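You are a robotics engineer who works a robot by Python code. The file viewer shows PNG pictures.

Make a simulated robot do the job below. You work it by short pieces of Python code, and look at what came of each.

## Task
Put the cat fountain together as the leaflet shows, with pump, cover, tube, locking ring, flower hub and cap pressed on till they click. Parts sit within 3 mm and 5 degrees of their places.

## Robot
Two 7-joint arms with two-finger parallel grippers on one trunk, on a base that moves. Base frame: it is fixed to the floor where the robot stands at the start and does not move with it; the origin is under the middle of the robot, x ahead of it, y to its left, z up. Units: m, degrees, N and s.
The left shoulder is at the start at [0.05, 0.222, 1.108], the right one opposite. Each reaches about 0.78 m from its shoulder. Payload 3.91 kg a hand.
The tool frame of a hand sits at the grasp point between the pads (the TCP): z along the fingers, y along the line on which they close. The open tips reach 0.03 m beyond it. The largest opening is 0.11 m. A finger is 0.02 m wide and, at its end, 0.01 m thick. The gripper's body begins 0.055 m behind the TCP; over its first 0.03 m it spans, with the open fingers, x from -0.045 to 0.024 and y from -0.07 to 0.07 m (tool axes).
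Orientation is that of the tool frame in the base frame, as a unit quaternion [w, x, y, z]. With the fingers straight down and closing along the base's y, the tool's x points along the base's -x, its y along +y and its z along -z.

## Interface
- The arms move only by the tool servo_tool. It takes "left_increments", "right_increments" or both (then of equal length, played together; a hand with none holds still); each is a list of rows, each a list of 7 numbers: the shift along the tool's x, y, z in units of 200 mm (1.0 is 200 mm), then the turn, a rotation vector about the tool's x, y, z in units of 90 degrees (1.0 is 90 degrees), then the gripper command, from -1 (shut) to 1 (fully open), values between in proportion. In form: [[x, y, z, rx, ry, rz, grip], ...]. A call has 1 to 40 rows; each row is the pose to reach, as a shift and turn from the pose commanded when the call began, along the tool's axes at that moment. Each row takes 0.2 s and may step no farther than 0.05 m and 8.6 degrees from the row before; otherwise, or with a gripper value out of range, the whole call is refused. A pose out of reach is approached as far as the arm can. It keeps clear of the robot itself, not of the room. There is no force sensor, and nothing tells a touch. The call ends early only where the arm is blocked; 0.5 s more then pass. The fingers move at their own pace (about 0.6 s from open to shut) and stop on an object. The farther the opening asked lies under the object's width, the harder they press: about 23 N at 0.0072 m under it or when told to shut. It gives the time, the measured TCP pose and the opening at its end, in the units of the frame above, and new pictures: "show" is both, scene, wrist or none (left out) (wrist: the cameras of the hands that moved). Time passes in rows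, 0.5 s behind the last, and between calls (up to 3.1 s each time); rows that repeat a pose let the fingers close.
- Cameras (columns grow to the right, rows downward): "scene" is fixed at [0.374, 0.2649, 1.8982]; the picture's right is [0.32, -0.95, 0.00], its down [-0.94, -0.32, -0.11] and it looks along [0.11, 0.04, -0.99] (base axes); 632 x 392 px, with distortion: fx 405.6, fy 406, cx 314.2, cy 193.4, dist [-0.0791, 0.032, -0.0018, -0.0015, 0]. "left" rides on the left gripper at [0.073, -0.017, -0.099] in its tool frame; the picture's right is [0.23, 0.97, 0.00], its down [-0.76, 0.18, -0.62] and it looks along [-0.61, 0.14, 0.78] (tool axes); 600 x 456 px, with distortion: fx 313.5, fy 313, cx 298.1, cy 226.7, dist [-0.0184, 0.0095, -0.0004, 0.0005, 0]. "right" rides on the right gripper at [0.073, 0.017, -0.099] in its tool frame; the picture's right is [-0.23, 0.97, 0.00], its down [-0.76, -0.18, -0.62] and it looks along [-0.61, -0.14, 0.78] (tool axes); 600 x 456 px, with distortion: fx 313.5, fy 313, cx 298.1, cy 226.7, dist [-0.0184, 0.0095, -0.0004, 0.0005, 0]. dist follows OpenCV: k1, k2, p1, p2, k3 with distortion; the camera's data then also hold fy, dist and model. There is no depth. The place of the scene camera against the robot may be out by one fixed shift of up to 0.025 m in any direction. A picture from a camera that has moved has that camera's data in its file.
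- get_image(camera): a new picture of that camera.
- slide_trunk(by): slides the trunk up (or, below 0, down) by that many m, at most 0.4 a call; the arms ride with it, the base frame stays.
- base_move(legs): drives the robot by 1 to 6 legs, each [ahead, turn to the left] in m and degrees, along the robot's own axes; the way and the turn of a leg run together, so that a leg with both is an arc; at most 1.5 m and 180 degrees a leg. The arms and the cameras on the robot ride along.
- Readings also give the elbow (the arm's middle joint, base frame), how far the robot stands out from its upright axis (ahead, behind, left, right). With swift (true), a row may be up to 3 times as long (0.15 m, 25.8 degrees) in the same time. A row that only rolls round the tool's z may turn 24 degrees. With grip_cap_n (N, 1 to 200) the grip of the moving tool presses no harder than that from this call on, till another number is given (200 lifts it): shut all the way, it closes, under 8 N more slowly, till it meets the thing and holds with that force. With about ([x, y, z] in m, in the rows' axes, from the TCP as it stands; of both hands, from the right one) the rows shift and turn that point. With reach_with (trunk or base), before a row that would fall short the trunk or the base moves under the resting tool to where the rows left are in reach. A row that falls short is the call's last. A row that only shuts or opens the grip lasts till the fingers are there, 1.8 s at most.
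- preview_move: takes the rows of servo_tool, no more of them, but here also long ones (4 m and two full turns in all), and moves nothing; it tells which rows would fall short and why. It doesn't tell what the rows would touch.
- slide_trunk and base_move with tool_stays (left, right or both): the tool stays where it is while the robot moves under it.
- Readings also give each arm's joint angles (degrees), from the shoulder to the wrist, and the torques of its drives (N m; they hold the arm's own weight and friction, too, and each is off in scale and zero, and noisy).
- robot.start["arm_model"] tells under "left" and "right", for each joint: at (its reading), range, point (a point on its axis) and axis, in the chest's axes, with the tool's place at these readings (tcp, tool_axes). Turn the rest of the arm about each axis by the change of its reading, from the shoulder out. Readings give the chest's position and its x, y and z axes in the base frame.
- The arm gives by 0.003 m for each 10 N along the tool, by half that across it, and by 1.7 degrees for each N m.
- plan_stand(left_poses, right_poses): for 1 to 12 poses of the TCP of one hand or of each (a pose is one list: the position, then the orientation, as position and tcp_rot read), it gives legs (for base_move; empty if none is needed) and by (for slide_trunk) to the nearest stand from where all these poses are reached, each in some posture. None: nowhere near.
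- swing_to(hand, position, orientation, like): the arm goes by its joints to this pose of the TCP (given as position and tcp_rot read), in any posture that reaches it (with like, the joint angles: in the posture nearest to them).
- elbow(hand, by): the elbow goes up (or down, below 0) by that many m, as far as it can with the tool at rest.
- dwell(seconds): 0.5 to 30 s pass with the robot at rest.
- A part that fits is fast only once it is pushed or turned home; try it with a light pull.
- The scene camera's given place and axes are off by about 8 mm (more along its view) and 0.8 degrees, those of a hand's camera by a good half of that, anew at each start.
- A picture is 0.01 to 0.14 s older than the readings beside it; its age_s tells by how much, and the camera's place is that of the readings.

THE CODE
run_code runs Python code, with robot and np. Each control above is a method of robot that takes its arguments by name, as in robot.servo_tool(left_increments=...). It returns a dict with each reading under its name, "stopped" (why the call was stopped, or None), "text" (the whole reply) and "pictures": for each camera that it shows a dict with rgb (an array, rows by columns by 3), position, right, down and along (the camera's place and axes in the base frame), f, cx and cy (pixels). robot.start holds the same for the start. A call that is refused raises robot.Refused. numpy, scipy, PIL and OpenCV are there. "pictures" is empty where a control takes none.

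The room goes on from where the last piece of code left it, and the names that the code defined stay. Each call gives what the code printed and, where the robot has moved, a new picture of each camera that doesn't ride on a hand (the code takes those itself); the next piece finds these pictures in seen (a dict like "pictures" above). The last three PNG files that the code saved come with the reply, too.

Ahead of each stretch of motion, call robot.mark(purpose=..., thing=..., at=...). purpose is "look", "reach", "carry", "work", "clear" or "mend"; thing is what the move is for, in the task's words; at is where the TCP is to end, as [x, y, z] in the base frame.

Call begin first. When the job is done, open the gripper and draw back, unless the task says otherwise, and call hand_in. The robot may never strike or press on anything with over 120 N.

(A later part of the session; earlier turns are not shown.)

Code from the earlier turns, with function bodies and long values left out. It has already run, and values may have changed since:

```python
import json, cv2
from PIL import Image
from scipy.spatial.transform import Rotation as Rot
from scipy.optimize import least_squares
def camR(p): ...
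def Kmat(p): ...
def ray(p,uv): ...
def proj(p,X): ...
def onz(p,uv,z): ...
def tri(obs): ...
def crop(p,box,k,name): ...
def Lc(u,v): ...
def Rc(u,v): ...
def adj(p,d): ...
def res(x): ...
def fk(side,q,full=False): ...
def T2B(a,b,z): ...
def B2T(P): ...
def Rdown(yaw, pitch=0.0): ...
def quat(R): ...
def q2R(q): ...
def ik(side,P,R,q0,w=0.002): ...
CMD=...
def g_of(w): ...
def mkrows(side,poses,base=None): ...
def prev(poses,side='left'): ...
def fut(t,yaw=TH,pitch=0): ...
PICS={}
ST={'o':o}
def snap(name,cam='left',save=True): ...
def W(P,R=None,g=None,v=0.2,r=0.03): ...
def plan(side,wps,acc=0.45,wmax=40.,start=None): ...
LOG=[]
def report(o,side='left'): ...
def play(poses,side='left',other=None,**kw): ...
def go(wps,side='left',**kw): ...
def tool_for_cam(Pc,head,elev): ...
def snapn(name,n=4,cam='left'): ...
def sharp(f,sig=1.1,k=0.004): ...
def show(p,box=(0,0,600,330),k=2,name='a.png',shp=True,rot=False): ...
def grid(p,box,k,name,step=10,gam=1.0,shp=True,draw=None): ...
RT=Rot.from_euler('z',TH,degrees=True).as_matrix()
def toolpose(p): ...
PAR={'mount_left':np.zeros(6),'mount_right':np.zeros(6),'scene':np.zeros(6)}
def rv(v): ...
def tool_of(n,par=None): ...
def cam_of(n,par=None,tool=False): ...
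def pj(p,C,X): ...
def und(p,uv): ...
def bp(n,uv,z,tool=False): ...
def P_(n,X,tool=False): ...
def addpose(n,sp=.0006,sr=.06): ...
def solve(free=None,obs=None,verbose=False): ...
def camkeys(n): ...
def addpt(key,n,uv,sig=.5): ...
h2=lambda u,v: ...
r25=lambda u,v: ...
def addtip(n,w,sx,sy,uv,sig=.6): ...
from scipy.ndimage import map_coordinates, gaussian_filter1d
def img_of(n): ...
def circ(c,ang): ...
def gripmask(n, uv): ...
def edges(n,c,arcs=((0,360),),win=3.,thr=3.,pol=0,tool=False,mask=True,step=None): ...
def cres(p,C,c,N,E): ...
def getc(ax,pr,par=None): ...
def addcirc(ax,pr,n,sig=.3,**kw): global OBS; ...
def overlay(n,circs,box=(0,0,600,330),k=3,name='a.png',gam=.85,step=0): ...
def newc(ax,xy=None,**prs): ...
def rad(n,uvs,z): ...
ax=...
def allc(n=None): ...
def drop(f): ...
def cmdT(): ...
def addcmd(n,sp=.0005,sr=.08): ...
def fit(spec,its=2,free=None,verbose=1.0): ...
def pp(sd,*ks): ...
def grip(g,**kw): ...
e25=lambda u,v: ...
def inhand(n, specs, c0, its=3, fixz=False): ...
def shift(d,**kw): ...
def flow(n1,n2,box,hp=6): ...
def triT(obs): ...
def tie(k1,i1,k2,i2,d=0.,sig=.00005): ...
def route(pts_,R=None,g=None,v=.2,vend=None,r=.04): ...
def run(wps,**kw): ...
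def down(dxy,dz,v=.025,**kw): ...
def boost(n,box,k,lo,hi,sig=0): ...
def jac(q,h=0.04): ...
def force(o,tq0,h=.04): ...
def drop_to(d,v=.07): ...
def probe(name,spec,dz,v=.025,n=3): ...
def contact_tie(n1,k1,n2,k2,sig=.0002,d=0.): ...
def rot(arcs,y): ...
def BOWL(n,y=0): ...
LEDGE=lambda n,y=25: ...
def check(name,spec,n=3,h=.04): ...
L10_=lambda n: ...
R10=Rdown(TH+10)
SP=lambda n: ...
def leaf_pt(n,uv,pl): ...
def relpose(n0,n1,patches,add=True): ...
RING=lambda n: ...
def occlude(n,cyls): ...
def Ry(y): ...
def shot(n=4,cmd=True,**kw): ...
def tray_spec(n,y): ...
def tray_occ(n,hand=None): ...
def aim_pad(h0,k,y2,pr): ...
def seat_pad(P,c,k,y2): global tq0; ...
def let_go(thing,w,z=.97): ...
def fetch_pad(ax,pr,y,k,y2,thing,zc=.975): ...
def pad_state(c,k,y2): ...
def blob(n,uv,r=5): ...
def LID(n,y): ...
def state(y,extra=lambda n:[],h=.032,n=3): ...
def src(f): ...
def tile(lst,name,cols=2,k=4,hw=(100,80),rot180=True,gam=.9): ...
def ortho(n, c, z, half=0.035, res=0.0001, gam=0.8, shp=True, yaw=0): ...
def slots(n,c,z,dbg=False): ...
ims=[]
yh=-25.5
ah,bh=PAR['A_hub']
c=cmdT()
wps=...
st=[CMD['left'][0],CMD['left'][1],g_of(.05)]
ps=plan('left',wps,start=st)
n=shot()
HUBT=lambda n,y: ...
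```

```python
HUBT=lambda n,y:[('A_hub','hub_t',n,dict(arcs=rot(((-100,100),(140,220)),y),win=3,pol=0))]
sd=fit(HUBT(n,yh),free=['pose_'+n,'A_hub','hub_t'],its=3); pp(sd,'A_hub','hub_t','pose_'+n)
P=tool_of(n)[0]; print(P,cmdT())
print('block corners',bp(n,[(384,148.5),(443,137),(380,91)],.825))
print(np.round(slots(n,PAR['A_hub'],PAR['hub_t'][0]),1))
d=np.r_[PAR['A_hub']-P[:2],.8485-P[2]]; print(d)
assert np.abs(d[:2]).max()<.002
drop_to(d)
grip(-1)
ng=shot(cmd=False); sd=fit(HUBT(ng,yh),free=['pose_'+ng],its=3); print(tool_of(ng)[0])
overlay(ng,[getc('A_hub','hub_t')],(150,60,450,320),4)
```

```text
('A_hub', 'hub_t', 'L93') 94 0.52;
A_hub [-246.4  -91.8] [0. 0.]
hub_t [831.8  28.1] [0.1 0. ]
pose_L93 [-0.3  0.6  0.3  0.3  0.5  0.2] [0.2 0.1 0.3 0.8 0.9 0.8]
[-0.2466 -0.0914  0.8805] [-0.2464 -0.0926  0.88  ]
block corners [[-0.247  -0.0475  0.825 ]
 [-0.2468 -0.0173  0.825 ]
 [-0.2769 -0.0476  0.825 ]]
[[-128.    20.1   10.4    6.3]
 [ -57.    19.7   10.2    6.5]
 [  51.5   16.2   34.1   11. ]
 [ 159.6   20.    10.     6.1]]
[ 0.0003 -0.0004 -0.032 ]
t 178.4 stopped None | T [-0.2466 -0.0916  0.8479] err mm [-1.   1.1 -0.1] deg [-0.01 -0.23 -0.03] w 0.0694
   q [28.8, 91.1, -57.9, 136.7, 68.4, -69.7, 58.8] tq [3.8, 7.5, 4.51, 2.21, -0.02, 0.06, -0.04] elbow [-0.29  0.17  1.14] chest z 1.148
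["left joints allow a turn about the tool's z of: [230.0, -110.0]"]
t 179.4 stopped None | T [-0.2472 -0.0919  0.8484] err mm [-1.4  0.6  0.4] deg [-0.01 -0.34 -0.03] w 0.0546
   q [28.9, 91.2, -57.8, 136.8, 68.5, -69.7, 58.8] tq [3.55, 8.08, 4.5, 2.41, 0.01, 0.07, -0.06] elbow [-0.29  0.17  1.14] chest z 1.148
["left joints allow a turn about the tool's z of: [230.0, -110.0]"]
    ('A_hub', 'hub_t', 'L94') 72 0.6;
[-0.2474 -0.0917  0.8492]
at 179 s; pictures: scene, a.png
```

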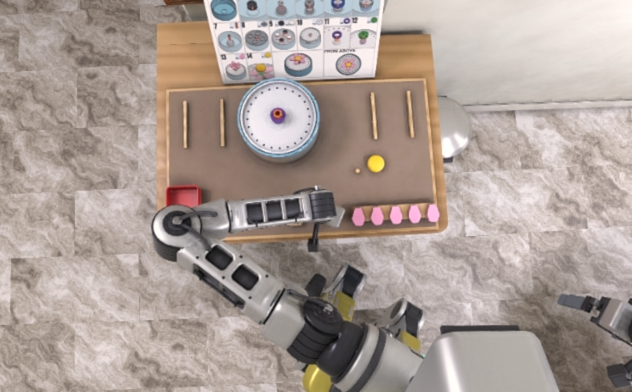

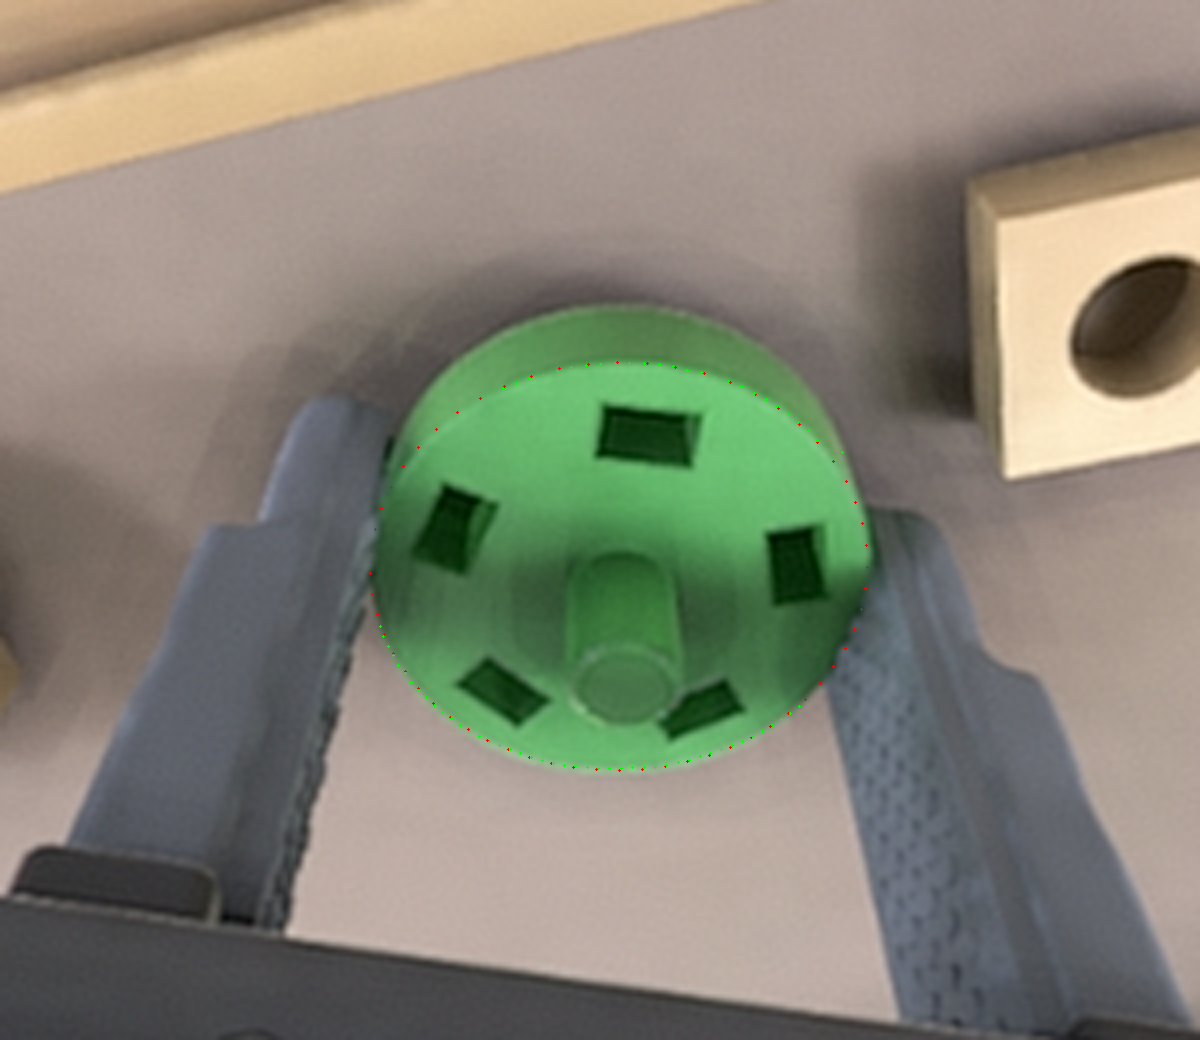

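```python
def Rz(d): 
    c_,s_=np.cos(np.radians(d)),np.sin(np.radians(d)); return np.array([[c_,-s_],[s_,c_]])
Pg=tool_of(ng)[0]; ch=np.r_[PAR['A_hub']-Pg[:2],PAR['hub_t'][0]-Pg[2]]; print(ch)
yp=yh+20.5
off=Rz(20.5)@ch[:2]
tgt=PAR['A_top']-off+np.array([.0003,-.0008])
c=cmdT()
robot.mark(purpose='carry',thing='flower hub',at=list(map(float,T2B(*tgt,.951))))
run([W(T2B(c[0],c[1],.915),Ry(yh),v=.2,r=.035),W(T2B(-.15,-.055,.982),Ry(-16),v=.2,r=.05),W(T2B(*tgt,.984),Ry(yp),v=.18,r=.012),W(T2B(*tgt,.9700),Ry(yp),v=.08)])
n=shot(); tq0=np.array(ST['o']['left_joint torques'])
sd=fit(LID(n,yp),free=['pose_'+n],its=3); P=tool_of(n)[0]; print(P,cmdT())
HIN=lambda y:[(0,PAR['hub_t'][1],dict(arcs=rot(((-70,70),(140,220)),y),win=3))]
c1=inhand(n,HIN(yp),np.r_[off,ch[2]])
print('hub at',P+c1,'err mm',(P[:2]+c1[:2]-PAR['A_top'])*1e3)
print(np.round(slots(n,P+c1,P[2]+c1[2]),1))
overlay(n,[np.r_[P+c1,PAR['hub_t'][1]],getc('A_lidin','lidin_r')],(0,0,600,330),3)
```

```text
[ 0.0011 -0.0001 -0.0174]
t 182.3 stopped None | T [-0.0088 -0.0028  0.9705] err mm [-0.8  1.6  0.5] deg [ 0.02 -0.11 -0.07] w 0.0546
   q [48.0, 78.3, -37.4, 81.8, 80.4, -99.8, 28.4] tq [7.09, 8.83, 6.11, 1.63, -0.03, 0.08, -0.03] elbow [-0.26  0.13  1.11] chest z 1.1498
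["left joints allow a turn about the tool's z of: [200.0, -140.0]"]
    ('A_bowl', 'bowl_ro', 'L95') 48 0.77;    ('A_lidin', 'lidin_r', 'L95') 38 0.42;
[-0.0082 -0.003   0.9697] [-0.0086 -0.0045  0.97  ]
in hand mm [  0.88   0.52 -16.9 ] rms 1.21 [67]
hub at [-0.0073 -0.0025  0.9528] err mm [0.5727 0.9326]
[[-179.4   20.1    9.6    5.6]
 [ -95.6   21.    18.9    9.1]
 [ -36.2   20.    10.     6.1]
 [  37.4   19.6   10.3    6.3]
 [  65.3   13.8    7.6    4.6]
 [  78.4   23.7   11.1    4.2]
 [ 107.7   19.8   10.3    6.5]]
at 182 s; pictures: scene, a.png
```

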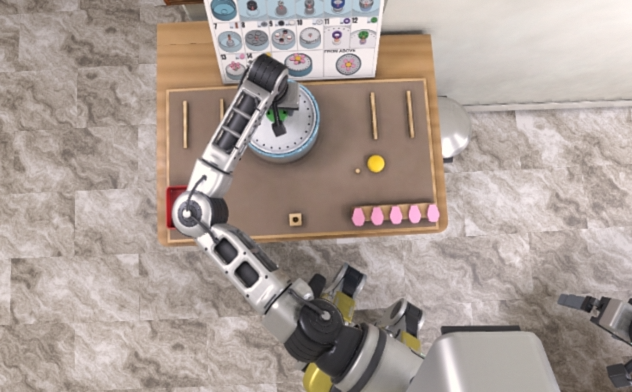

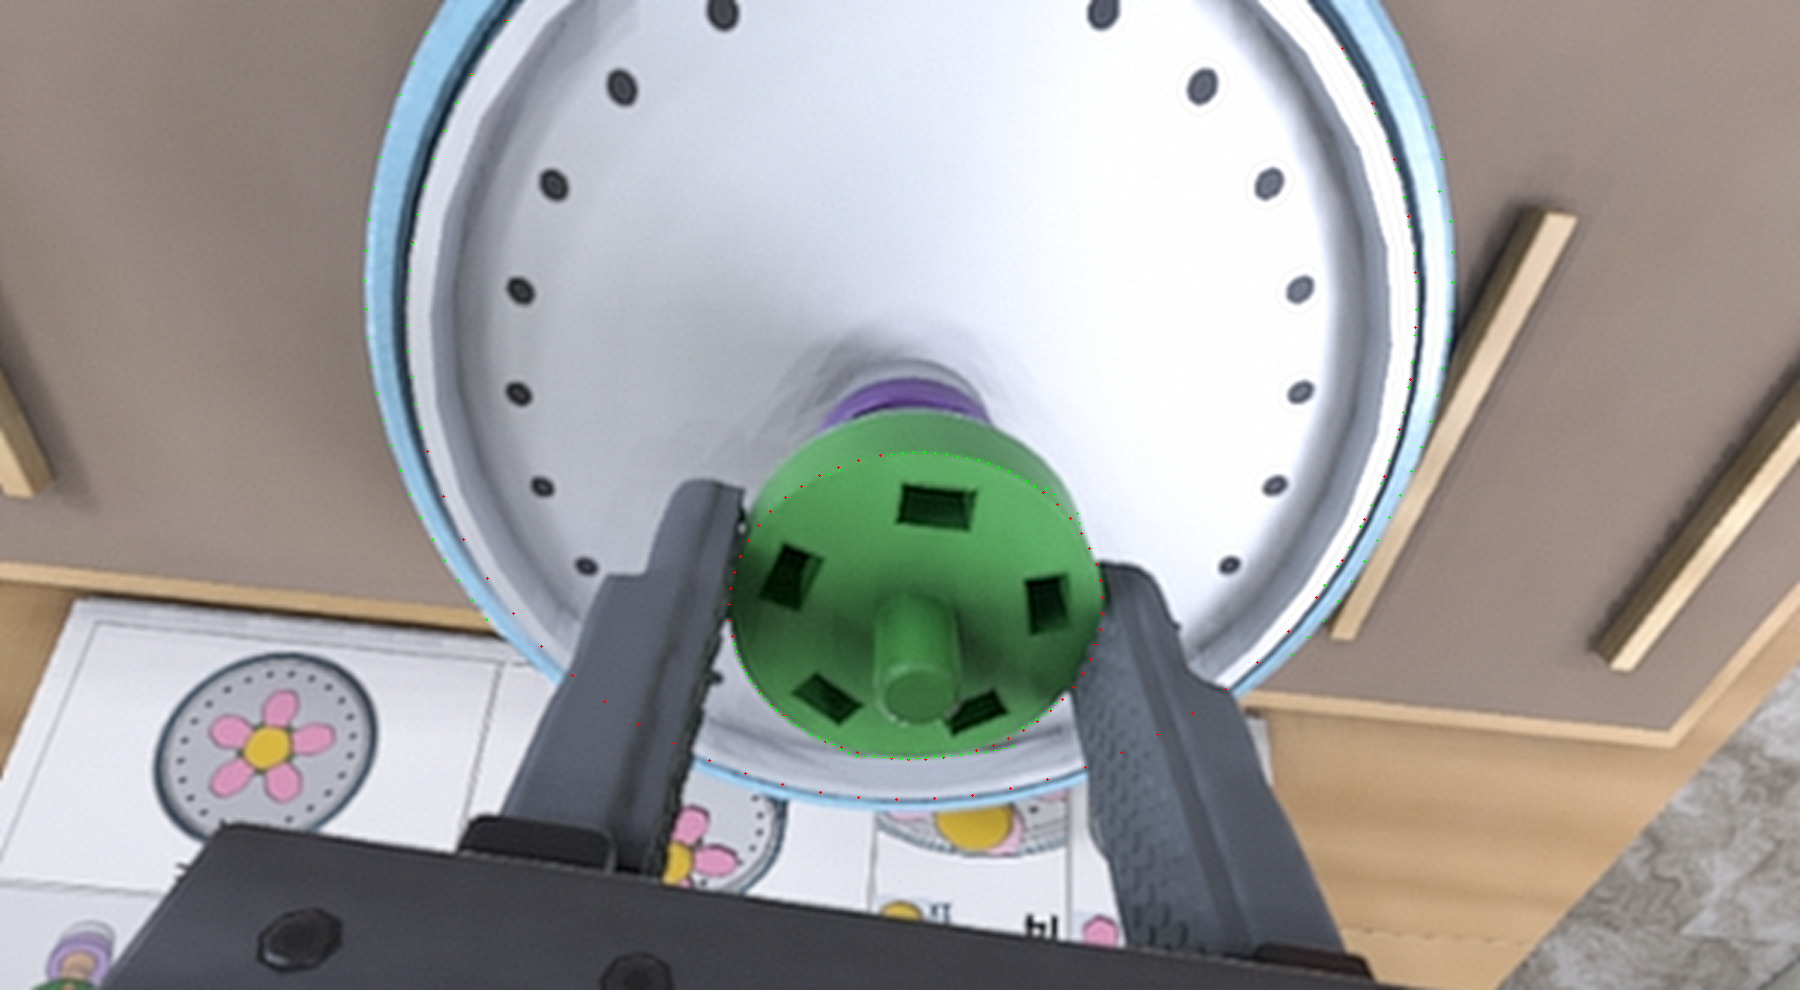

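```python
robot.mark(purpose='carry',thing='flower hub',at=list(map(float,T2B(*tgt,.951))))
drop_to(np.array([-.0006,-.0009,-.0100]),v=.04)
n,P,F=state(yp)
c2=inhand(n,HIN(yp),c1)
print('hub at',P+c2,'err mm',(P[:2]+c2[:2]-PAR['A_top'])*1e3)
```

```text
t 183.1 stopped None | T [-0.0095 -0.0042  0.9598] err mm [-0.7  1.  -0.2] deg [ 0.15 -0.21 -0.07] w 0.0546
   q [46.6, 78.5, -37.8, 82.3, 80.5, -98.0, 28.8] tq [7.12, 8.4, 5.96, 1.62, 0.46, -0.19, -0.09] elbow [-0.26  0.14  1.11] chest z 1.1498
["left joints allow a turn about the tool's z of: [200.0, -140.0]"]
    ('A_bowl', 'bowl_ro', 'L96') 47 0.8;    ('A_lidin', 'lidin_r', 'L96') 38 0.5;
L96 tool [-0.0087 -0.0039  0.9604] cmd [-0.0092 -0.0054  0.96  ] F [ 2.2  1.  -0.3]
in hand mm [  0.89   0.48 -16.96] rms 1.0 [66]
hub at [-0.0079 -0.0034  0.9434] err mm [0.044  0.0438]
at 183 s; pictures: scene
```

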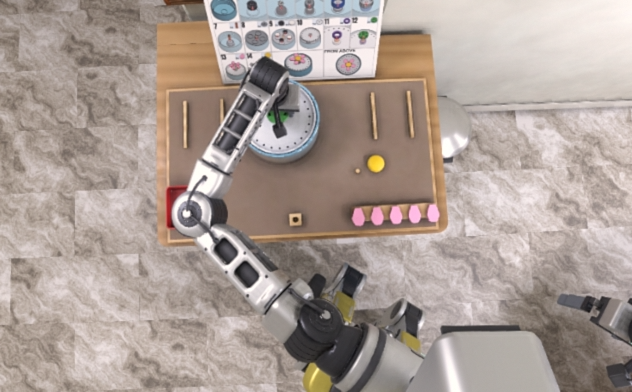

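```python
robot.mark(purpose='work',thing='flower hub',at=list(map(float,T2B(*tgt,.951))))
shift([0,0,.9435-cmdT()[2]],v=.035)
n2,P2,F2=state(yp)
c2=inhand(n2,HIN(yp),c1)
print('hub top at',P2+c2,'foot',P2[2]+c2[2]-.021)
show(PICS[n2],(100,30,500,330),3)
```

```text
t 183.9 stopped None | T [-0.0088 -0.0039  0.9558] err mm [-0.2  1.5 12.3] deg [ 0.76 -0.47  0.04] w 0.0546
   q [45.8, 78.3, -37.9, 82.1, 80.1, -96.9, 28.7] tq [-0.32, 3.13, 0.26, 0.85, 0.71, 0.41, -0.01] elbow [-0.26  0.14  1.11] chest z 1.1515
["left joints allow a turn about the tool's z of: [200.0, -140.0]"]
    ('A_bowl', 'bowl_ro', 'L97') 47 1.69;    ('A_lidin', 'lidin_r', 'L97') 38 0.44;
L97 tool [-0.0089 -0.0038  0.9559] cmd [-0.0092 -0.0054  0.9435] F [ 0.3  3.2 21.3]
in hand mm [  0.89   0.57 -16.76] rms 1.0 [63]
hub top at [-0.008  -0.0032  0.9391] foot 0.918137637757394
at 184 s; pictures: scene, a.png
```

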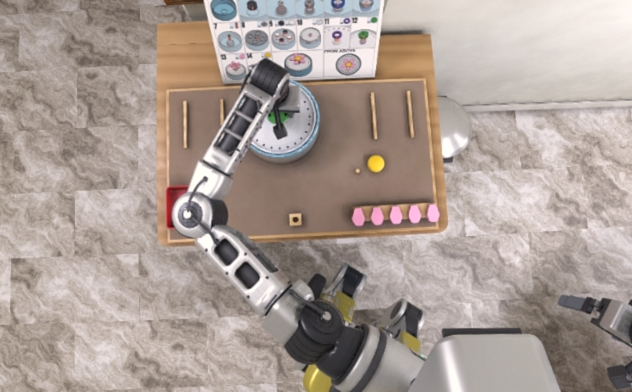

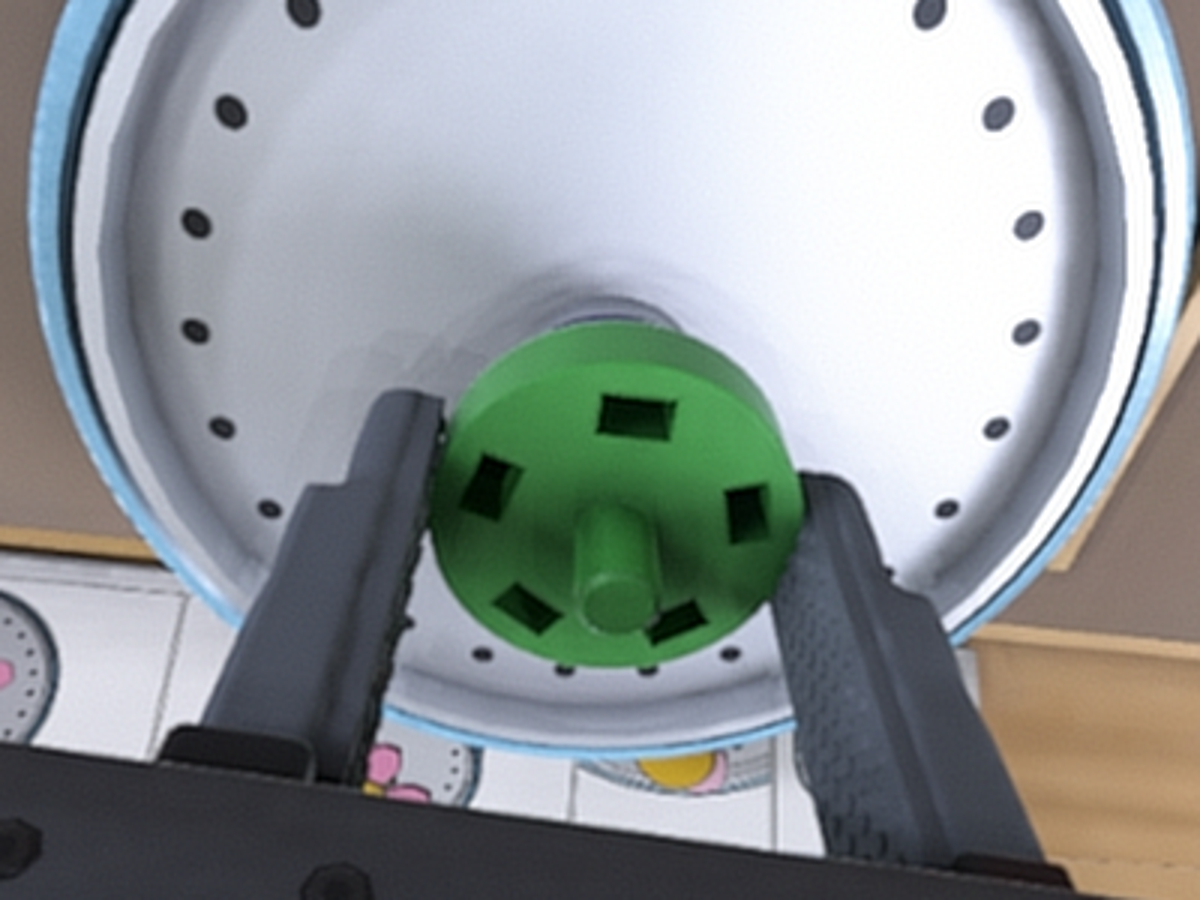

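```python
shift([0,0,.9582-cmdT()[2]],v=.04)
n3,P3,F3=state(yp)
c3=inhand(n3,HIN(yp),c1)
print('hub top at',P3+c3)
print(np.round(slots(n3,P3+c3,P3[2]+c3[2]),1))
```

```text
t 184.9 stopped None | T [-0.0087 -0.0027  0.9572] err mm [-0.5  2.7 -1. ] deg [ 0.5  -0.27 -0.07] w 0.0546
   q [46.3, 78.3, -37.7, 82.2, 80.0, -97.9, 28.8] tq [7.3, 7.88, 6.08, 2.41, 0.62, 0.13, -0.02] elbow [-0.26  0.14  1.11] chest z 1.1498
["left joints allow a turn about the tool's z of: [200.0, -140.0]"]
    ('A_bowl', 'bowl_ro', 'L98') 44 1.42;    ('A_lidin', 'lidin_r', 'L98') 38 0.47;
L98 tool [-0.0082 -0.0038  0.9577] cmd [-0.0092 -0.0054  0.9582] F [ 1.5  2.5 -0.3]
in hand mm [  0.97   0.62 -16.97] rms 1.24 [67]
hub top at [-0.0072 -0.0032  0.9407]
[[-179.4   20.     9.5    5.7]
 [ -96.1   21.1   18.6    8.9]
 [ -36.3   20.    10.1    6.1]
 [  37.1   19.6   10.2    6.6]
 [  63.9   13.7    6.7    4.2]
 [ 107.4   19.8   10.1    6.4]]
at 185 s; pictures: scene
```

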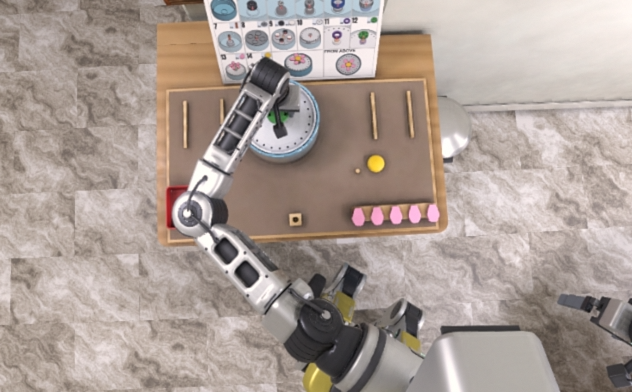

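```python
shift([0,0,.0020],v=.03)
n4,P4,F4=state(yp)
c4=inhand(n4,HIN(yp),c1)
print('hub top at',P4+c4)
tile([(n2,(305,140)),(n3,(305,140)),(n4,(305,140))],'a.png',cols=3,k=5,hw=(60,45),rot180=False)
```

```text
t 185.2 stopped None | T [-0.0093 -0.0043  0.9584] err mm [-0.5  1.  -1.8] deg [ 0.62 -0.26 -0.19] w 0.0546
   q [46.3, 78.4, -37.7, 82.6, 80.0, -98.0, 29.0] tq [7.87, 8.09, 6.64, 2.27, 0.83, -0.08, -0.04] elbow [-0.26  0.14  1.11] chest z 1.1499
["left joints allow a turn about the tool's z of: [200.0, -140.0]"]
    ('A_bowl', 'bowl_ro', 'L99') 45 1.18;    ('A_lidin', 'lidin_r', 'L99') 38 0.48;
L99 tool [-0.0086 -0.0039  0.9589] cmd [-0.0092 -0.0054  0.9602] F [ 2.7  2.7 -2.4]
in hand mm [  0.97   0.65 -16.89] rms 0.96 [68]
hub top at [-0.0077 -0.0032  0.942 ]
at 185 s; pictures: scene, a.png
```

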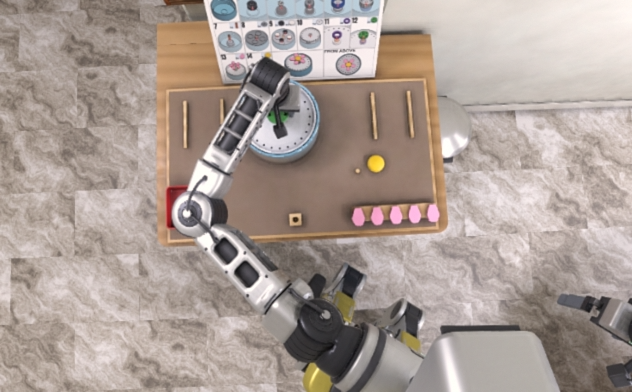

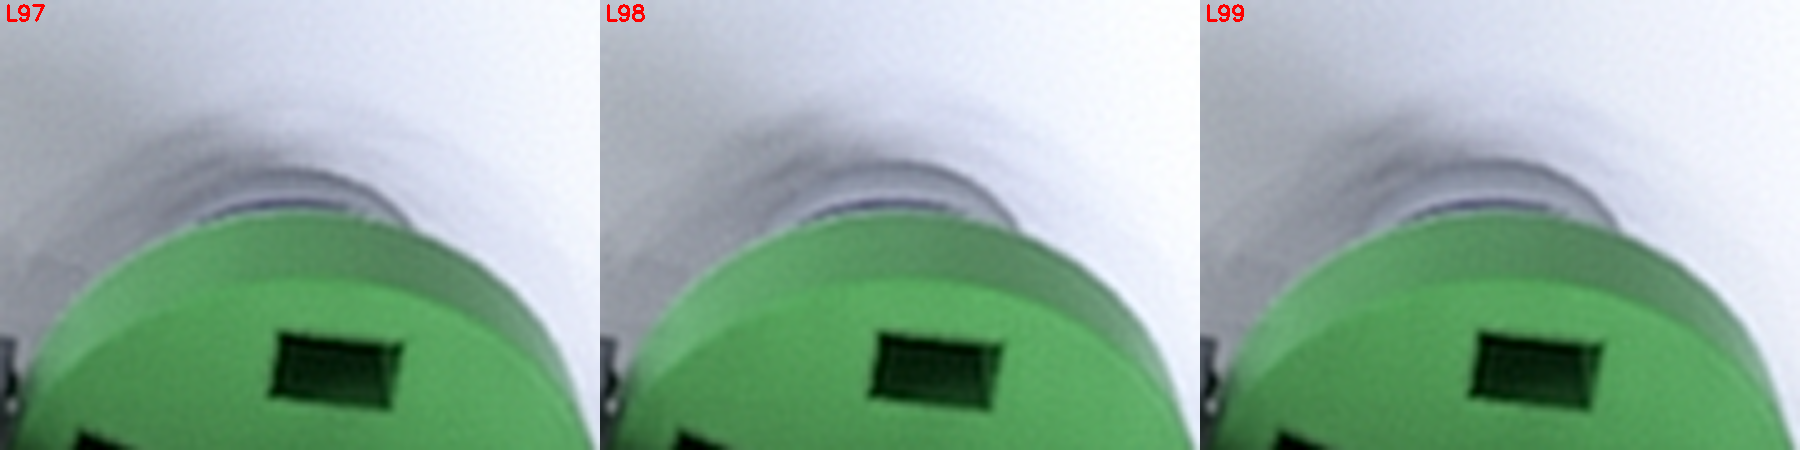

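```python
ims=[]
for nn in ['L92','L95','L96',n2,n3,n4]:
    u,v=np.round(P_(nn,np.array([[PAR['A_top'][0]-.018,PAR['A_top'][1],.9018]]))[0]).astype(int)
    dr=[(P_(nn,circ(np.r_[PAR['A_top'],z,r_],np.arange(90,280,8.))),col) for z,r_,col in ((.9018,.0187,(255,0,0)),(.890,.017,(0,0,255)))]
    im=grid(PICS[nn],(u-37,v-22,u+38,v+28),8,None,step=0,gam=1.2,draw=dr); cv2.putText(im,nn,(5,20),0,.7,(255,0,0),2); ims.append(im)
Image.fromarray(np.vstack([np.hstack(ims[:3]),np.hstack(ims[3:])])).save('a.png')
for o,c in LOG[-9:]:
    print(round(o['t'],1),np.round(B2T(np.array(o['left_position'])),4),np.round(B2T(c[0]),4),o['left_joint torques'])
```

```text
173.6 [-0.0073 -0.0034  0.9356] [-0.0076 -0.0041  0.936 ] [7.09, 8.42, 6.28, 0.98, 0.01, 0.09, -0.1]
177.2 [-0.2464 -0.0915  0.8795] [-0.2464 -0.0926  0.88  ] [4.21, 7.88, 4.85, 1.39, 0.11, -0.1, -0.14]
178.4 [-0.2466 -0.0916  0.8479] [-0.2461 -0.093   0.848 ] [3.8, 7.5, 4.51, 2.21, -0.02, 0.06, -0.04]
179.4 [-0.2472 -0.0919  0.8484] [-0.2461 -0.093   0.848 ] [3.55, 8.08, 4.5, 2.41, 0.01, 0.07, -0.06]
182.3 [-0.0088 -0.0028  0.9705] [-0.0086 -0.0045  0.97  ] [7.09, 8.83, 6.11, 1.63, -0.03, 0.08, -0.03]
183.1 [-0.0095 -0.0042  0.9598] [-0.0092 -0.0054  0.96  ] [7.12, 8.4, 5.96, 1.62, 0.46, -0.19, -0.09]
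183.9 [-0.0088 -0.0039  0.9558] [-0.0092 -0.0054  0.9435] [-0.32, 3.13, 0.26, 0.85, 0.71, 0.41, -0.01]
184.9 [-0.0087 -0.0027  0.9572] [-0.0092 -0.0054  0.9582] [7.3, 7.88, 6.08, 2.41, 0.62, 0.13, -0.02]
185.2 [-0.0093 -0.0043  0.9584] [-0.0092 -0.0054  0.9602] [7.87, 8.09, 6.64, 2.27, 0.83, -0.08, -0.04]
at 185 s; pictures: a.png
```

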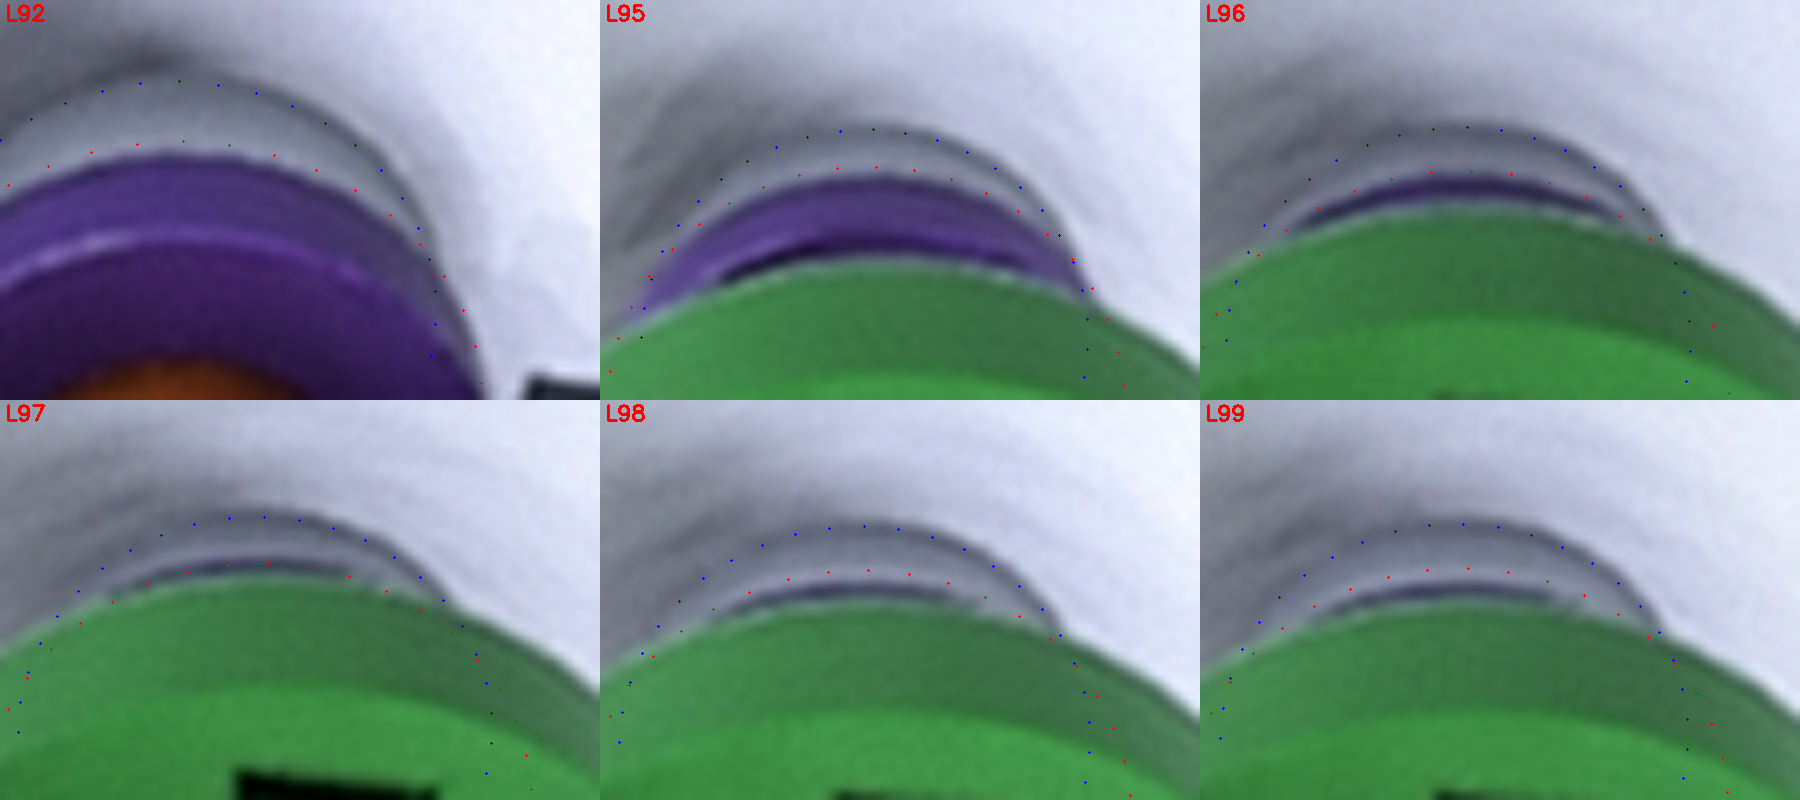

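```python
def holes(n,XY,z=.8905):
    out={}
    uv=P_(n,np.c_[XY,np.full(len(XY),z)])
    for i,q in enumerate(uv):
        if 10<q[0]<590 and 8<q[1]<440:
            ring=q+np.array([[7,0],[-7,0],[0,7],[0,-7],[0,0]])
            if gripmask(n,ring).any(): continue
            g=img_of(n).mean(2); c=blob(n,q,6); u,v=np.round(c).astype(int)
            s_=g[v-6:v+7,u-6:u+7]
            if np.linalg.norm(c-q)<3 and s_.size==169 and np.percentile(s_,30)>130 and s_.min()<np.median(s_)-45: out[i]=c
    return out
# find the holes' layout from L95
q=[(240.7,4),(207.3,29),(184.7,61.7),(173.7,97),(173,131.3),(181,162.3),(195.7,188.7),(367.3,4),(401,28.7),(423,61.3),(433.7,96.3),(433.7,130.7),(425,161.7),(410,188.3)]
X=bp('L95',[blob('L95',np.array(p),5) for p in q if p[1]>8],.8905)[:,:2]-PAR['A_lidin']
print(np.round(np.hypot(*X.T)*1e3,1),np.round(np.degrees(np.arctan2(X[:,1],X[:,0])),1))
```

```text
[77.7 77.7 77.6 77.5 77.5 77.4 77.7 77.6 77.4 77.4 77.4 77.4] [-135.  -120.  -105.1  -90.1  -75.1  -60.1  150.4  135.4  120.5  105.5   90.5   75.4]
at 185 s; pictures: none, as the robot has not moved
```

```python
ang=np.radians(.2+15*np.arange(24)); HXY=PAR['A_lidin']+.07755*np.c_[np.cos(ang),np.sin(ang)]
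def pnp(n,H=None,z=.8905,sr=1.0):
    H=H or holes(n,HXY); ids=list(H); U=np.array([H[i] for i in ids]); X=np.c_[HXY[ids],np.full(len(ids),z)]
    par=dict(PAR); k='pose_'+n; x0=PAR[k].copy()
    def f(x):
        par[k]=x; return np.r_[((pj(PICS[n],cam_of(n,par),X)-U)/.12).ravel(),(x[:3]-x0[:3])/.003,(x[3:]-x0[3:])/np.radians(sr)]
    so=least_squares(f,x0,loss='soft_l1',x_scale=.001); par[k]=so.x; P,R=tool_of(n,par)
    sd=np.sqrt(np.diag(np.linalg.inv(so.jac.T@so.jac)))
    return P,R,len(ids),float(np.sqrt((so.fun[:-6]**2).mean())*.12),sd,so.x
def tiltdeg(R,y): return np.degrees(Rot.from_matrix(R@(RT.T@Ry(y)).T).as_rotvec())
for nn,y in (('L90',10),('L91',10),('L92',10),('L95',yp),('L96',yp),(n2,yp),(n3,yp),(n4,yp)):
    P,R,k,r,sd,_=pnp(nn); print(nn,np.round(P*1e3,2),np.round(tiltdeg(R,y),2),k,round(r,2),np.round(sd[:3]*1e3,2),'| earlier',np.round(tool_of(nn)[0]*1e3,2))
```

```text
L90 [ -7.63  -2.41 954.25] [-0.64 -0.05  0.05] 6 0.51 [0.85 0.45 0.93] | earlier [ -7.97  -3.51 953.52]
L91 [ -7.27  -2.69 934.7 ] [-0.71 -0.27  0.47] 6 0.36 [0.59 0.35 0.83] | earlier [ -8.02  -3.33 933.46]
L92 [ -7.07  -2.73 934.42] [-0.59  0.18  0.28] 6 0.34 [0.61 0.33 0.83] | earlier [ -7.69  -3.3  933.26]
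L95 [ -5.88  -4.7  969.16] [ 0.94  1.75 -0.13] 4 0.09 [1.79 1.43 2.02] | earlier [ -8.2   -3.03 969.73]
L96 [ -6.02  -6.21 959.36] [1.61 1.99 0.11] 4 0.16 [1.75 1.55 2.38] | earlier [ -8.75  -3.88 960.37]
L97 [-11.34  -1.52 953.33] [ 0.13 -3.15 -0.93] 6 0.52 [1.41 0.78 1.65] | earlier [ -8.89  -3.76 955.9 ]
L98 [ -5.86  -2.83 961.13] [-0.94  1.5   0.56] 5 0.27 [2.04 0.75 1.52] | earlier [ -8.21  -3.79 957.72]
L99 [ -5.36  -6.47 957.5 ] [2.17 2.23 0.34] 4 0.15 [1.97 1.68 2.61] | earlier [ -8.64  -3.86 958.86]
at 185 s; pictures: none, as the robot has not moved
```

```python
def dotfit(n,X):
    # centre of a dark hole, fitted in a small top view of the lid
    im=ortho(n,X,X[2],half=.005,res=.0002,gam=1,shp=False).astype(float).mean(2); N=len(im); s=-((np.arange(N)+.5)*.0002-.005)*1e3
    A,B=np.meshgrid(s,s,indexing='ij')
    def f(x):
        r=np.hypot(A-x[0],B-x[1]); w=1/(1+np.exp(np.clip((r-x[2])/x[3],-30,30))); return ((x[4]+x[5]*A+x[6]*B)*(1-w)+x[7]*w-im)[np.hypot(A,B)<4.6]
    so=least_squares(f,[0,0,2.,.3,np.percentile(im,70),0,0,im.min()],loss='soft_l1',f_scale=4,max_nfev=40); x=so.x; rms=np.sqrt((so.fun**2).mean())
    ok=np.hypot(x[0],x[1])<1.8 and 1.3<x[2]<2.8 and x[4]-x[7]>45 and rms<.11*(x[4]-x[7]) and x[4]>120
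    return (P_(n,np.array([X+np.r_[x[:2]*1e-3,0]]))[0] if ok else None)
HC={}
def holes(n,XY=None,z=.8905):
    if n in HC: return HC[n]
    out={}; X=np.c_[HXY,np.full(24,z)]; uv=P_(n,X)
    for i,q in enumerate(uv):
        if 10<q[0]<590 and 8<q[1]<290:
            c=dotfit(n,X[i])
            if c is not None: out[i]=c
    HC[n]=out; return out
for nn,y in (('L89',10),('L90',10),('L91',10),('L92',10),('L95',yp),('L96',yp),(n2,yp),(n3,yp),(n4,yp)):
    P,R,k,r,sd,_=pnp(nn,sr=.3); print(nn,np.round(P*1e3,2),np.round(tiltdeg(R,y),2),k,round(r,2),np.round(sd[:3]*1e3,2),'| earlier',np.round(tool_of(nn)[0]*1e3,2),np.round(tiltdeg(tool_of(nn)[1],y),2),list(HC[nn]))
```

```text
L89 [ -7.86  -3.37 979.91] [ 0.19 -0.16  0.17] 16 0.06 [0.1  0.12 0.06] | earlier [ -8.06  -3.34 979.42] [ 0.07 -0.07  0.13] [1, 2, 5, 6, 7, 8, 9, 10, 11, 16, 17, 18, 19, 20, 21, 22]
L90 [ -7.8   -3.52 953.97] [ 0.18 -0.16  0.14] 16 0.06 [0.06 0.07 0.04] | earlier [ -7.97  -3.51 953.52] [ 0.08 -0.05  0.1 ] [1, 2, 5, 6, 7, 8, 9, 10, 11, 16, 17, 18, 19, 20, 21, 22]
L91 [ -7.72  -3.21 934.1 ] [ 0.04 -0.69  0.37] 16 0.06 [0.04 0.05 0.03] | earlier [ -8.02  -3.33 933.46] [-0.02 -0.56  0.33] [1, 2, 5, 6, 7, 8, 9, 10, 11, 16, 17, 18, 19, 20, 21, 22]
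L92 [ -7.46  -3.25 933.86] [ 0.14 -0.17  0.2 ] 16 0.06 [0.04 0.05 0.03] | earlier [ -7.69  -3.3  933.26] [ 0.03 -0.01  0.22] [1, 2, 5, 6, 7, 8, 9, 10, 11, 16, 17, 18, 19, 20, 21, 22]
L95 [ -8.11  -3.11 970.21] [ 0.18 -0.14 -0.  ] 12 0.06 [0.12 0.12 0.06] | earlier [ -8.2   -3.03 969.73] [ 0.09 -0.08 -0.03] [5, 6, 7, 8, 9, 10, 15, 16, 17, 18, 19, 20]
L96 [ -8.65  -3.78 960.9 ] [ 0.23 -0.35  0.02] 12 0.05 [0.08 0.1  0.05] | earlier [ -8.75  -3.88 960.37] [ 0.24 -0.29 -0.1 ] [5, 6, 7, 8, 9, 10, 15, 16, 17, 18, 19, 23]
L97 [ -8.67  -3.74 956.49] [ 0.53 -0.68  0.3 ] 14 0.06 [0.07 0.09 0.05] | earlier [ -8.89  -3.76 955.9 ] [ 0.44 -0.63  0.04] [2, 5, 6, 7, 8, 9, 10, 15, 16, 17, 18, 19, 20, 23]
L98 [ -8.08  -3.8  958.19] [ 0.61 -0.41  0.22] 14 0.08 [0.08 0.1  0.05] | earlier [ -8.21  -3.79 957.72] [ 0.46 -0.27 -0.06] [2, 5, 6, 7, 8, 9, 10, 15, 16, 17, 18, 19, 20, 23]
L99 [ -8.43  -3.86 959.33] [ 0.66 -0.52  0.22] 14 0.14 [0.08 0.1  0.05] | earlier [ -8.64  -3.86 958.86] [ 0.52 -0.42  0.01] [2, 5, 6, 7, 8, 9, 10, 15, 16, 17, 18, 19, 20, 23]
at 185 s; pictures: none, as the robot has not moved
```

```python
n5=shot(6,cmd=False); fit(LID(n5,yp),free=['pose_'+n5],its=2)
def usepnp(nn,sr=.3):
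    P,R,k,r,sd,x=pnp(nn,sr=sr); PAR['pose_'+nn]=x; return P,R,k,r
for nn in ('L89','L90','L91','L92','L95','L96',n2,n3,n4,n5):
    P,R,k,r=usepnp(nn); print(nn,np.round(P*1e3,2),k,round(r,2))
def purple_edge(nn):
    # radial profile of 'purpleness' in a top view at the ring's foot height, on the camera's side
    out=[]
    rr=np.arange(.012,.026,.0001); im=img_of(nn); C=cam_of(nn)[0]; a0=np.degrees(np.arctan2(*(C[:2]-PAR['A_top'])[::-1]))
    pf=0
    for a in np.radians(a0+np.arange(-15,16,3.)):
        uv=P_(nn,np.c_[PAR['A_top'][0]+rr*np.cos(a),PAR['A_top'][1]+rr*np.sin(a),np.full(len(rr),.9022)])
        pf=pf+np.stack([map_coordinates(im[...,ch],[uv[:,1],uv[:,0]],order=3) for ch in range(3)],1)/11
    return rr*1e3,pf
import matplotlib
matplotlib.use('Agg'); import matplotlib.pyplot as plt
fig,ax=plt.subplots(2,1,figsize=(12,10))
for nn in ('L91','L92','L95','L96',n2,n3,n4,n5):
    rr,pf=purple_edge(nn); ax[0].plot(rr,pf[:,1],label=nn); ax[1].plot(rr,pf[:,2],label=nn)
ax[0].legend(); ax[0].grid(); ax[1].grid(); fig.savefig('a.png')
```

```text
('A_bowl', 'bowl_ro', 'L100') 44 1.24;    ('A_lidin', 'lidin_r', 'L100') 38 0.52;
L89 [ -7.86  -3.37 979.91] 16 0.06
L90 [ -7.8   -3.52 953.97] 16 0.06
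L91 [ -7.72  -3.21 934.1 ] 16 0.06
L92 [ -7.46  -3.25 933.86] 16 0.06
L95 [ -8.11  -3.11 970.21] 12 0.06
L96 [ -8.65  -3.78 960.9 ] 12 0.05
L97 [ -8.67  -3.74 956.49] 14 0.06
L98 [ -8.08  -3.8  958.19] 14 0.08
L99 [ -8.43  -3.86 959.33] 14 0.14
L100 [ -8.43  -3.86 959.33] 14 0.14
Traceback (most recent call last):
  File "code125", line 15, in <module>
    import matplotlib
ModuleNotFoundError: No module named 'matplotlib'
at 185 s; pictures: none, as the robot has not moved
```

```python
for nn in ('L91','L92','L95','L96',n2,n3,n4,n5):
    rr,pf=purple_edge(nn); g=pf[:,1]; d=np.gradient(gaussian_filter1d(g,2)); m=(rr>16)&(rr<21); k=np.argmax(np.where(m,d,-9))
    print(nn,'ring edge r',round(rr[k],2),'min',round(rr[m][np.argmin(g[m])],2),np.round(g[45:115:4]).astype(int))
for nn in (n2,n3,n4,n5):
    P,R=tool_of(nn); c_=inhand(nn,HIN(yp),c1); print(nn,np.round((P+c_)*1e3,2), 'in tool',np.round(R.T@c_*1e3,2))
for nn in (n3,n4,n5):
    H=HC[nn]; ids=list(H); print(nn,np.round(P_(nn,np.c_[HXY[ids],np.full(len(ids),.8905)])-np.array([H[i] for i in ids]),2).T)
show(PICS[n5],(100,0,500,300),3.5)
```

```text
L91 ring edge r 17.6 min 16.2 [ 68  74  90 114 136 148 150 146 142 136 132 127 122 119 117 119 122 126]
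L92 ring edge r 17.6 min 16.1 [ 69  75  91 117 139 150 151 147 142 137 132 127 122 118 115 116 118 122]
L95 ring edge r 18.0 min 16.6 [ 75  76  82  96 116 133 142 143 139 134 131 131 137 146 155 160 165 168]
L96 ring edge r 18.3 min 17.4 [102  86  75  77  92 110 124 129 128 123 119 117 120 128 138 146 151 155]
L97 ring edge r 18.9 min 18.3 [134 133 130 120 110 109 118 128 131 128 123 119 119 126 137 147 153 157]
L98 ring edge r 17.8 min 17.1 [126 117 115 127 141 149 149 145 139 133 129 126 130 140 151 159 165 169]
L99 ring edge r 17.6 min 16.9 [118 113 119 134 145 148 145 141 136 131 126 123 126 135 146 154 160 164]
L100 ring edge r 17.6 min 16.9 [119 114 120 135 146 150 147 142 137 132 127 125 128 137 148 156 162 166]
in hand mm [  0.83   0.62 -16.64] rms 1.09 [64]
L97 [ -7.83  -3.11 939.84] in tool [-0.6   0.52 16.66]
in hand mm [  0.92   0.7  -16.83] rms 1.23 [67]
L98 [ -7.16  -3.1  941.36] in tool [-0.75  0.59 16.84]
in hand mm [  0.9    0.71 -16.77] rms 0.91 [67]
L99 [ -7.53  -3.15 942.56] in tool [-0.71  0.58 16.78]
in hand mm [  0.89   0.71 -16.76] rms 0.91 [67]
L100 [ -7.54  -3.15 942.57] in tool [-0.7   0.58 16.77]
L98 [[ 0.06  0.02  0.01 -0.11 -0.09 -0.04  0.07 -0.08 -0.05 -0.02  0.02  0.14  0.11  0.09]
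 [ 0.09 -0.05 -0.03  0.06  0.11  0.07 -0.06 -0.18 -0.08 -0.02  0.05  0.05 -0.02  0.  ]]
L99 [[ 0.38  0.04 -0.06 -0.1  -0.09 -0.    0.05 -0.06 -0.1  -0.   -0.02  0.11  0.16  0.09]
 [ 0.5  -0.08 -0.02  0.03  0.08  0.09 -0.02 -0.13 -0.08  0.01  0.01  0.02 -0.04  0.  ]]
L100 [[ 0.39  0.05 -0.07 -0.13 -0.09 -0.01  0.06 -0.06 -0.1  -0.01 -0.03  0.1   0.17  0.09]
 [ 0.5  -0.08 -0.02  0.03  0.08  0.08 -0.02 -0.13 -0.08  0.01  0.01  0.01 -0.04  0.  ]]
at 185 s; pictures: a.png
```

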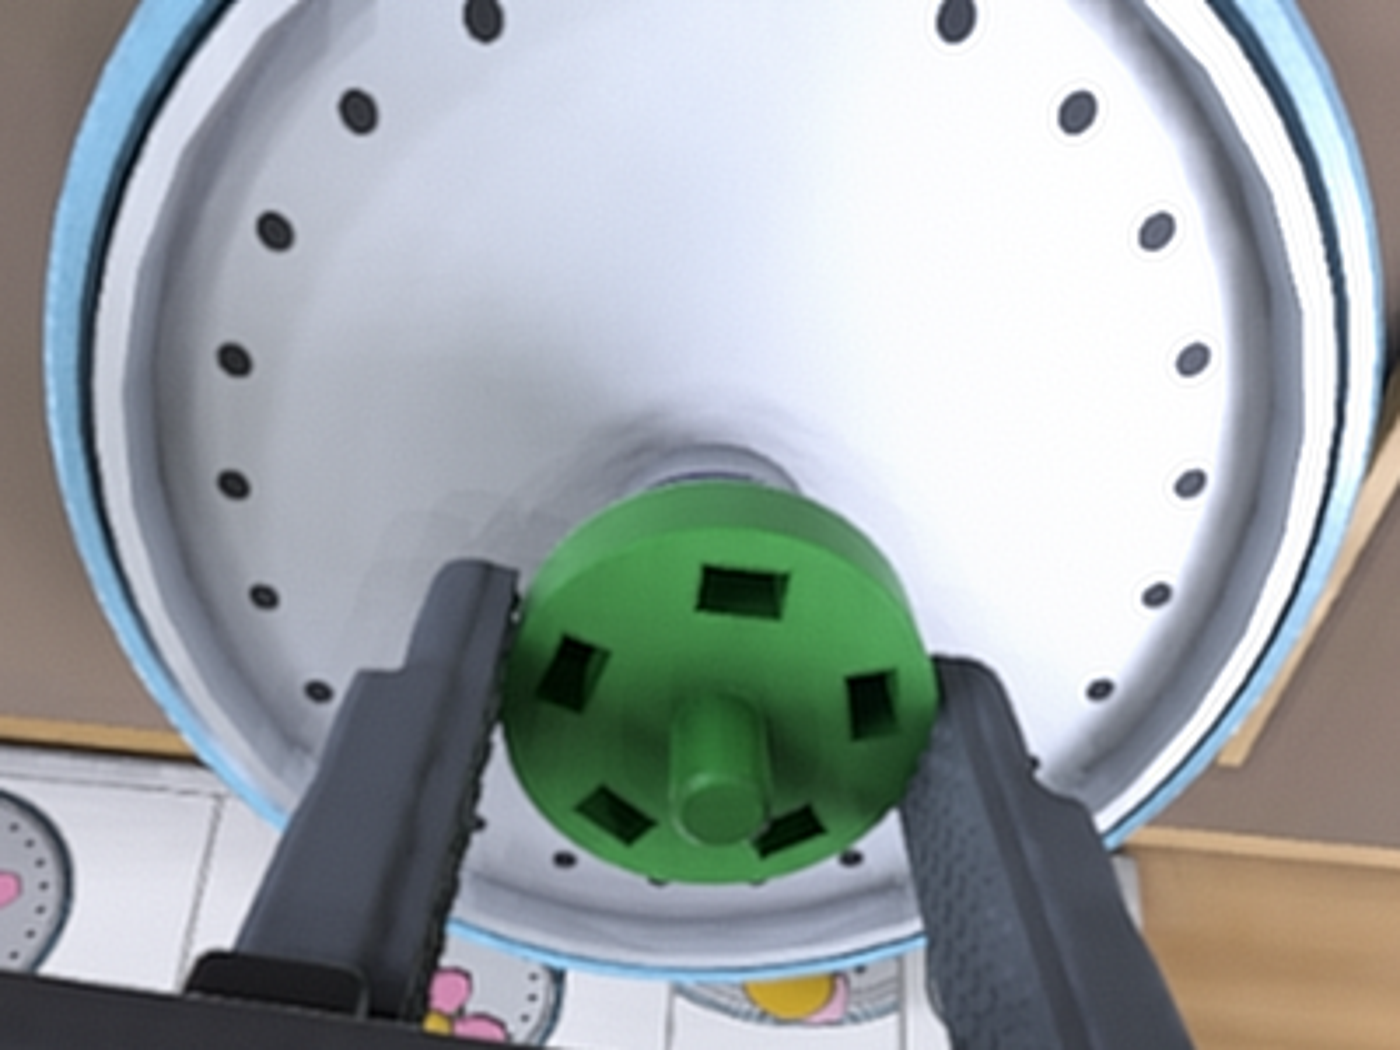

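```python
def state2(y,sr=.3,n=4):
    nm=shot(n,cmd=False); fit(LID(nm,y),free=['pose_'+nm],its=2,verbose=0); P,R,k,r=usepnp(nm,sr); F=force(ST['o'],tq0,.032)[0]
    print(nm,'tool',np.round(P*1e3,2),'tilt',np.round(tiltdeg(R,y),2),k,round(r,2),'cmd',np.round(cmdT()*1e3,2),'F',F); return nm,P,F
def redge(nn):
    rr,pf=purple_edge(nn); g=pf[:,1]; d=np.gradient(gaussian_filter1d(g,2)); m=(rr>14)&(rr<21); k=np.argmax(np.where(m,d,-9))
    print(nn,'ring edge r',round(rr[k],2),np.round(g[25:115:4]).astype(int))
shift([.0003,.0007,.0010],v=.03)
n6,P6,F6=state2(yp); redge(n6)
tile([('L96',(305,140)),(n4,(305,140)),(n6,(305,140))],'a.png',cols=3,k=7,hw=(42,35),rot180=False)
```

```text
t 185.6 stopped None | T [-0.008  -0.0035  0.9607] err mm [ 0.4  1.5 -0.5] deg [ 0.47 -0.05 -0.07] w 0.0546
   q [46.5, 78.3, -37.6, 82.2, 80.2, -98.2, 28.7] tq [8.59, 7.96, 7.39, 1.69, 0.61, -0.14, -0.1] elbow [-0.26  0.14  1.11] chest z 1.1499
["left joints allow a turn about the tool's z of: [200.0, -140.0]"]
    ('A_bowl', 'bowl_ro', 'L101') 44 0.74;    ('A_lidin', 'lidin_r', 'L101') 38 0.6;
L101 tool [ -8.21  -3.64 960.37] tilt [ 0.55 -0.35  0.15] 13 0.05 cmd [ -8.93  -4.73 961.2 ] F [ 2.3  1.8 -3.9]
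L101 ring edge r 17.0 [130 130 128 122 114 113 124 138 147 149 146 141 137 132 127 123 121 125 135 145 153 158 162]
at 186 s; pictures: scene, a.png
```

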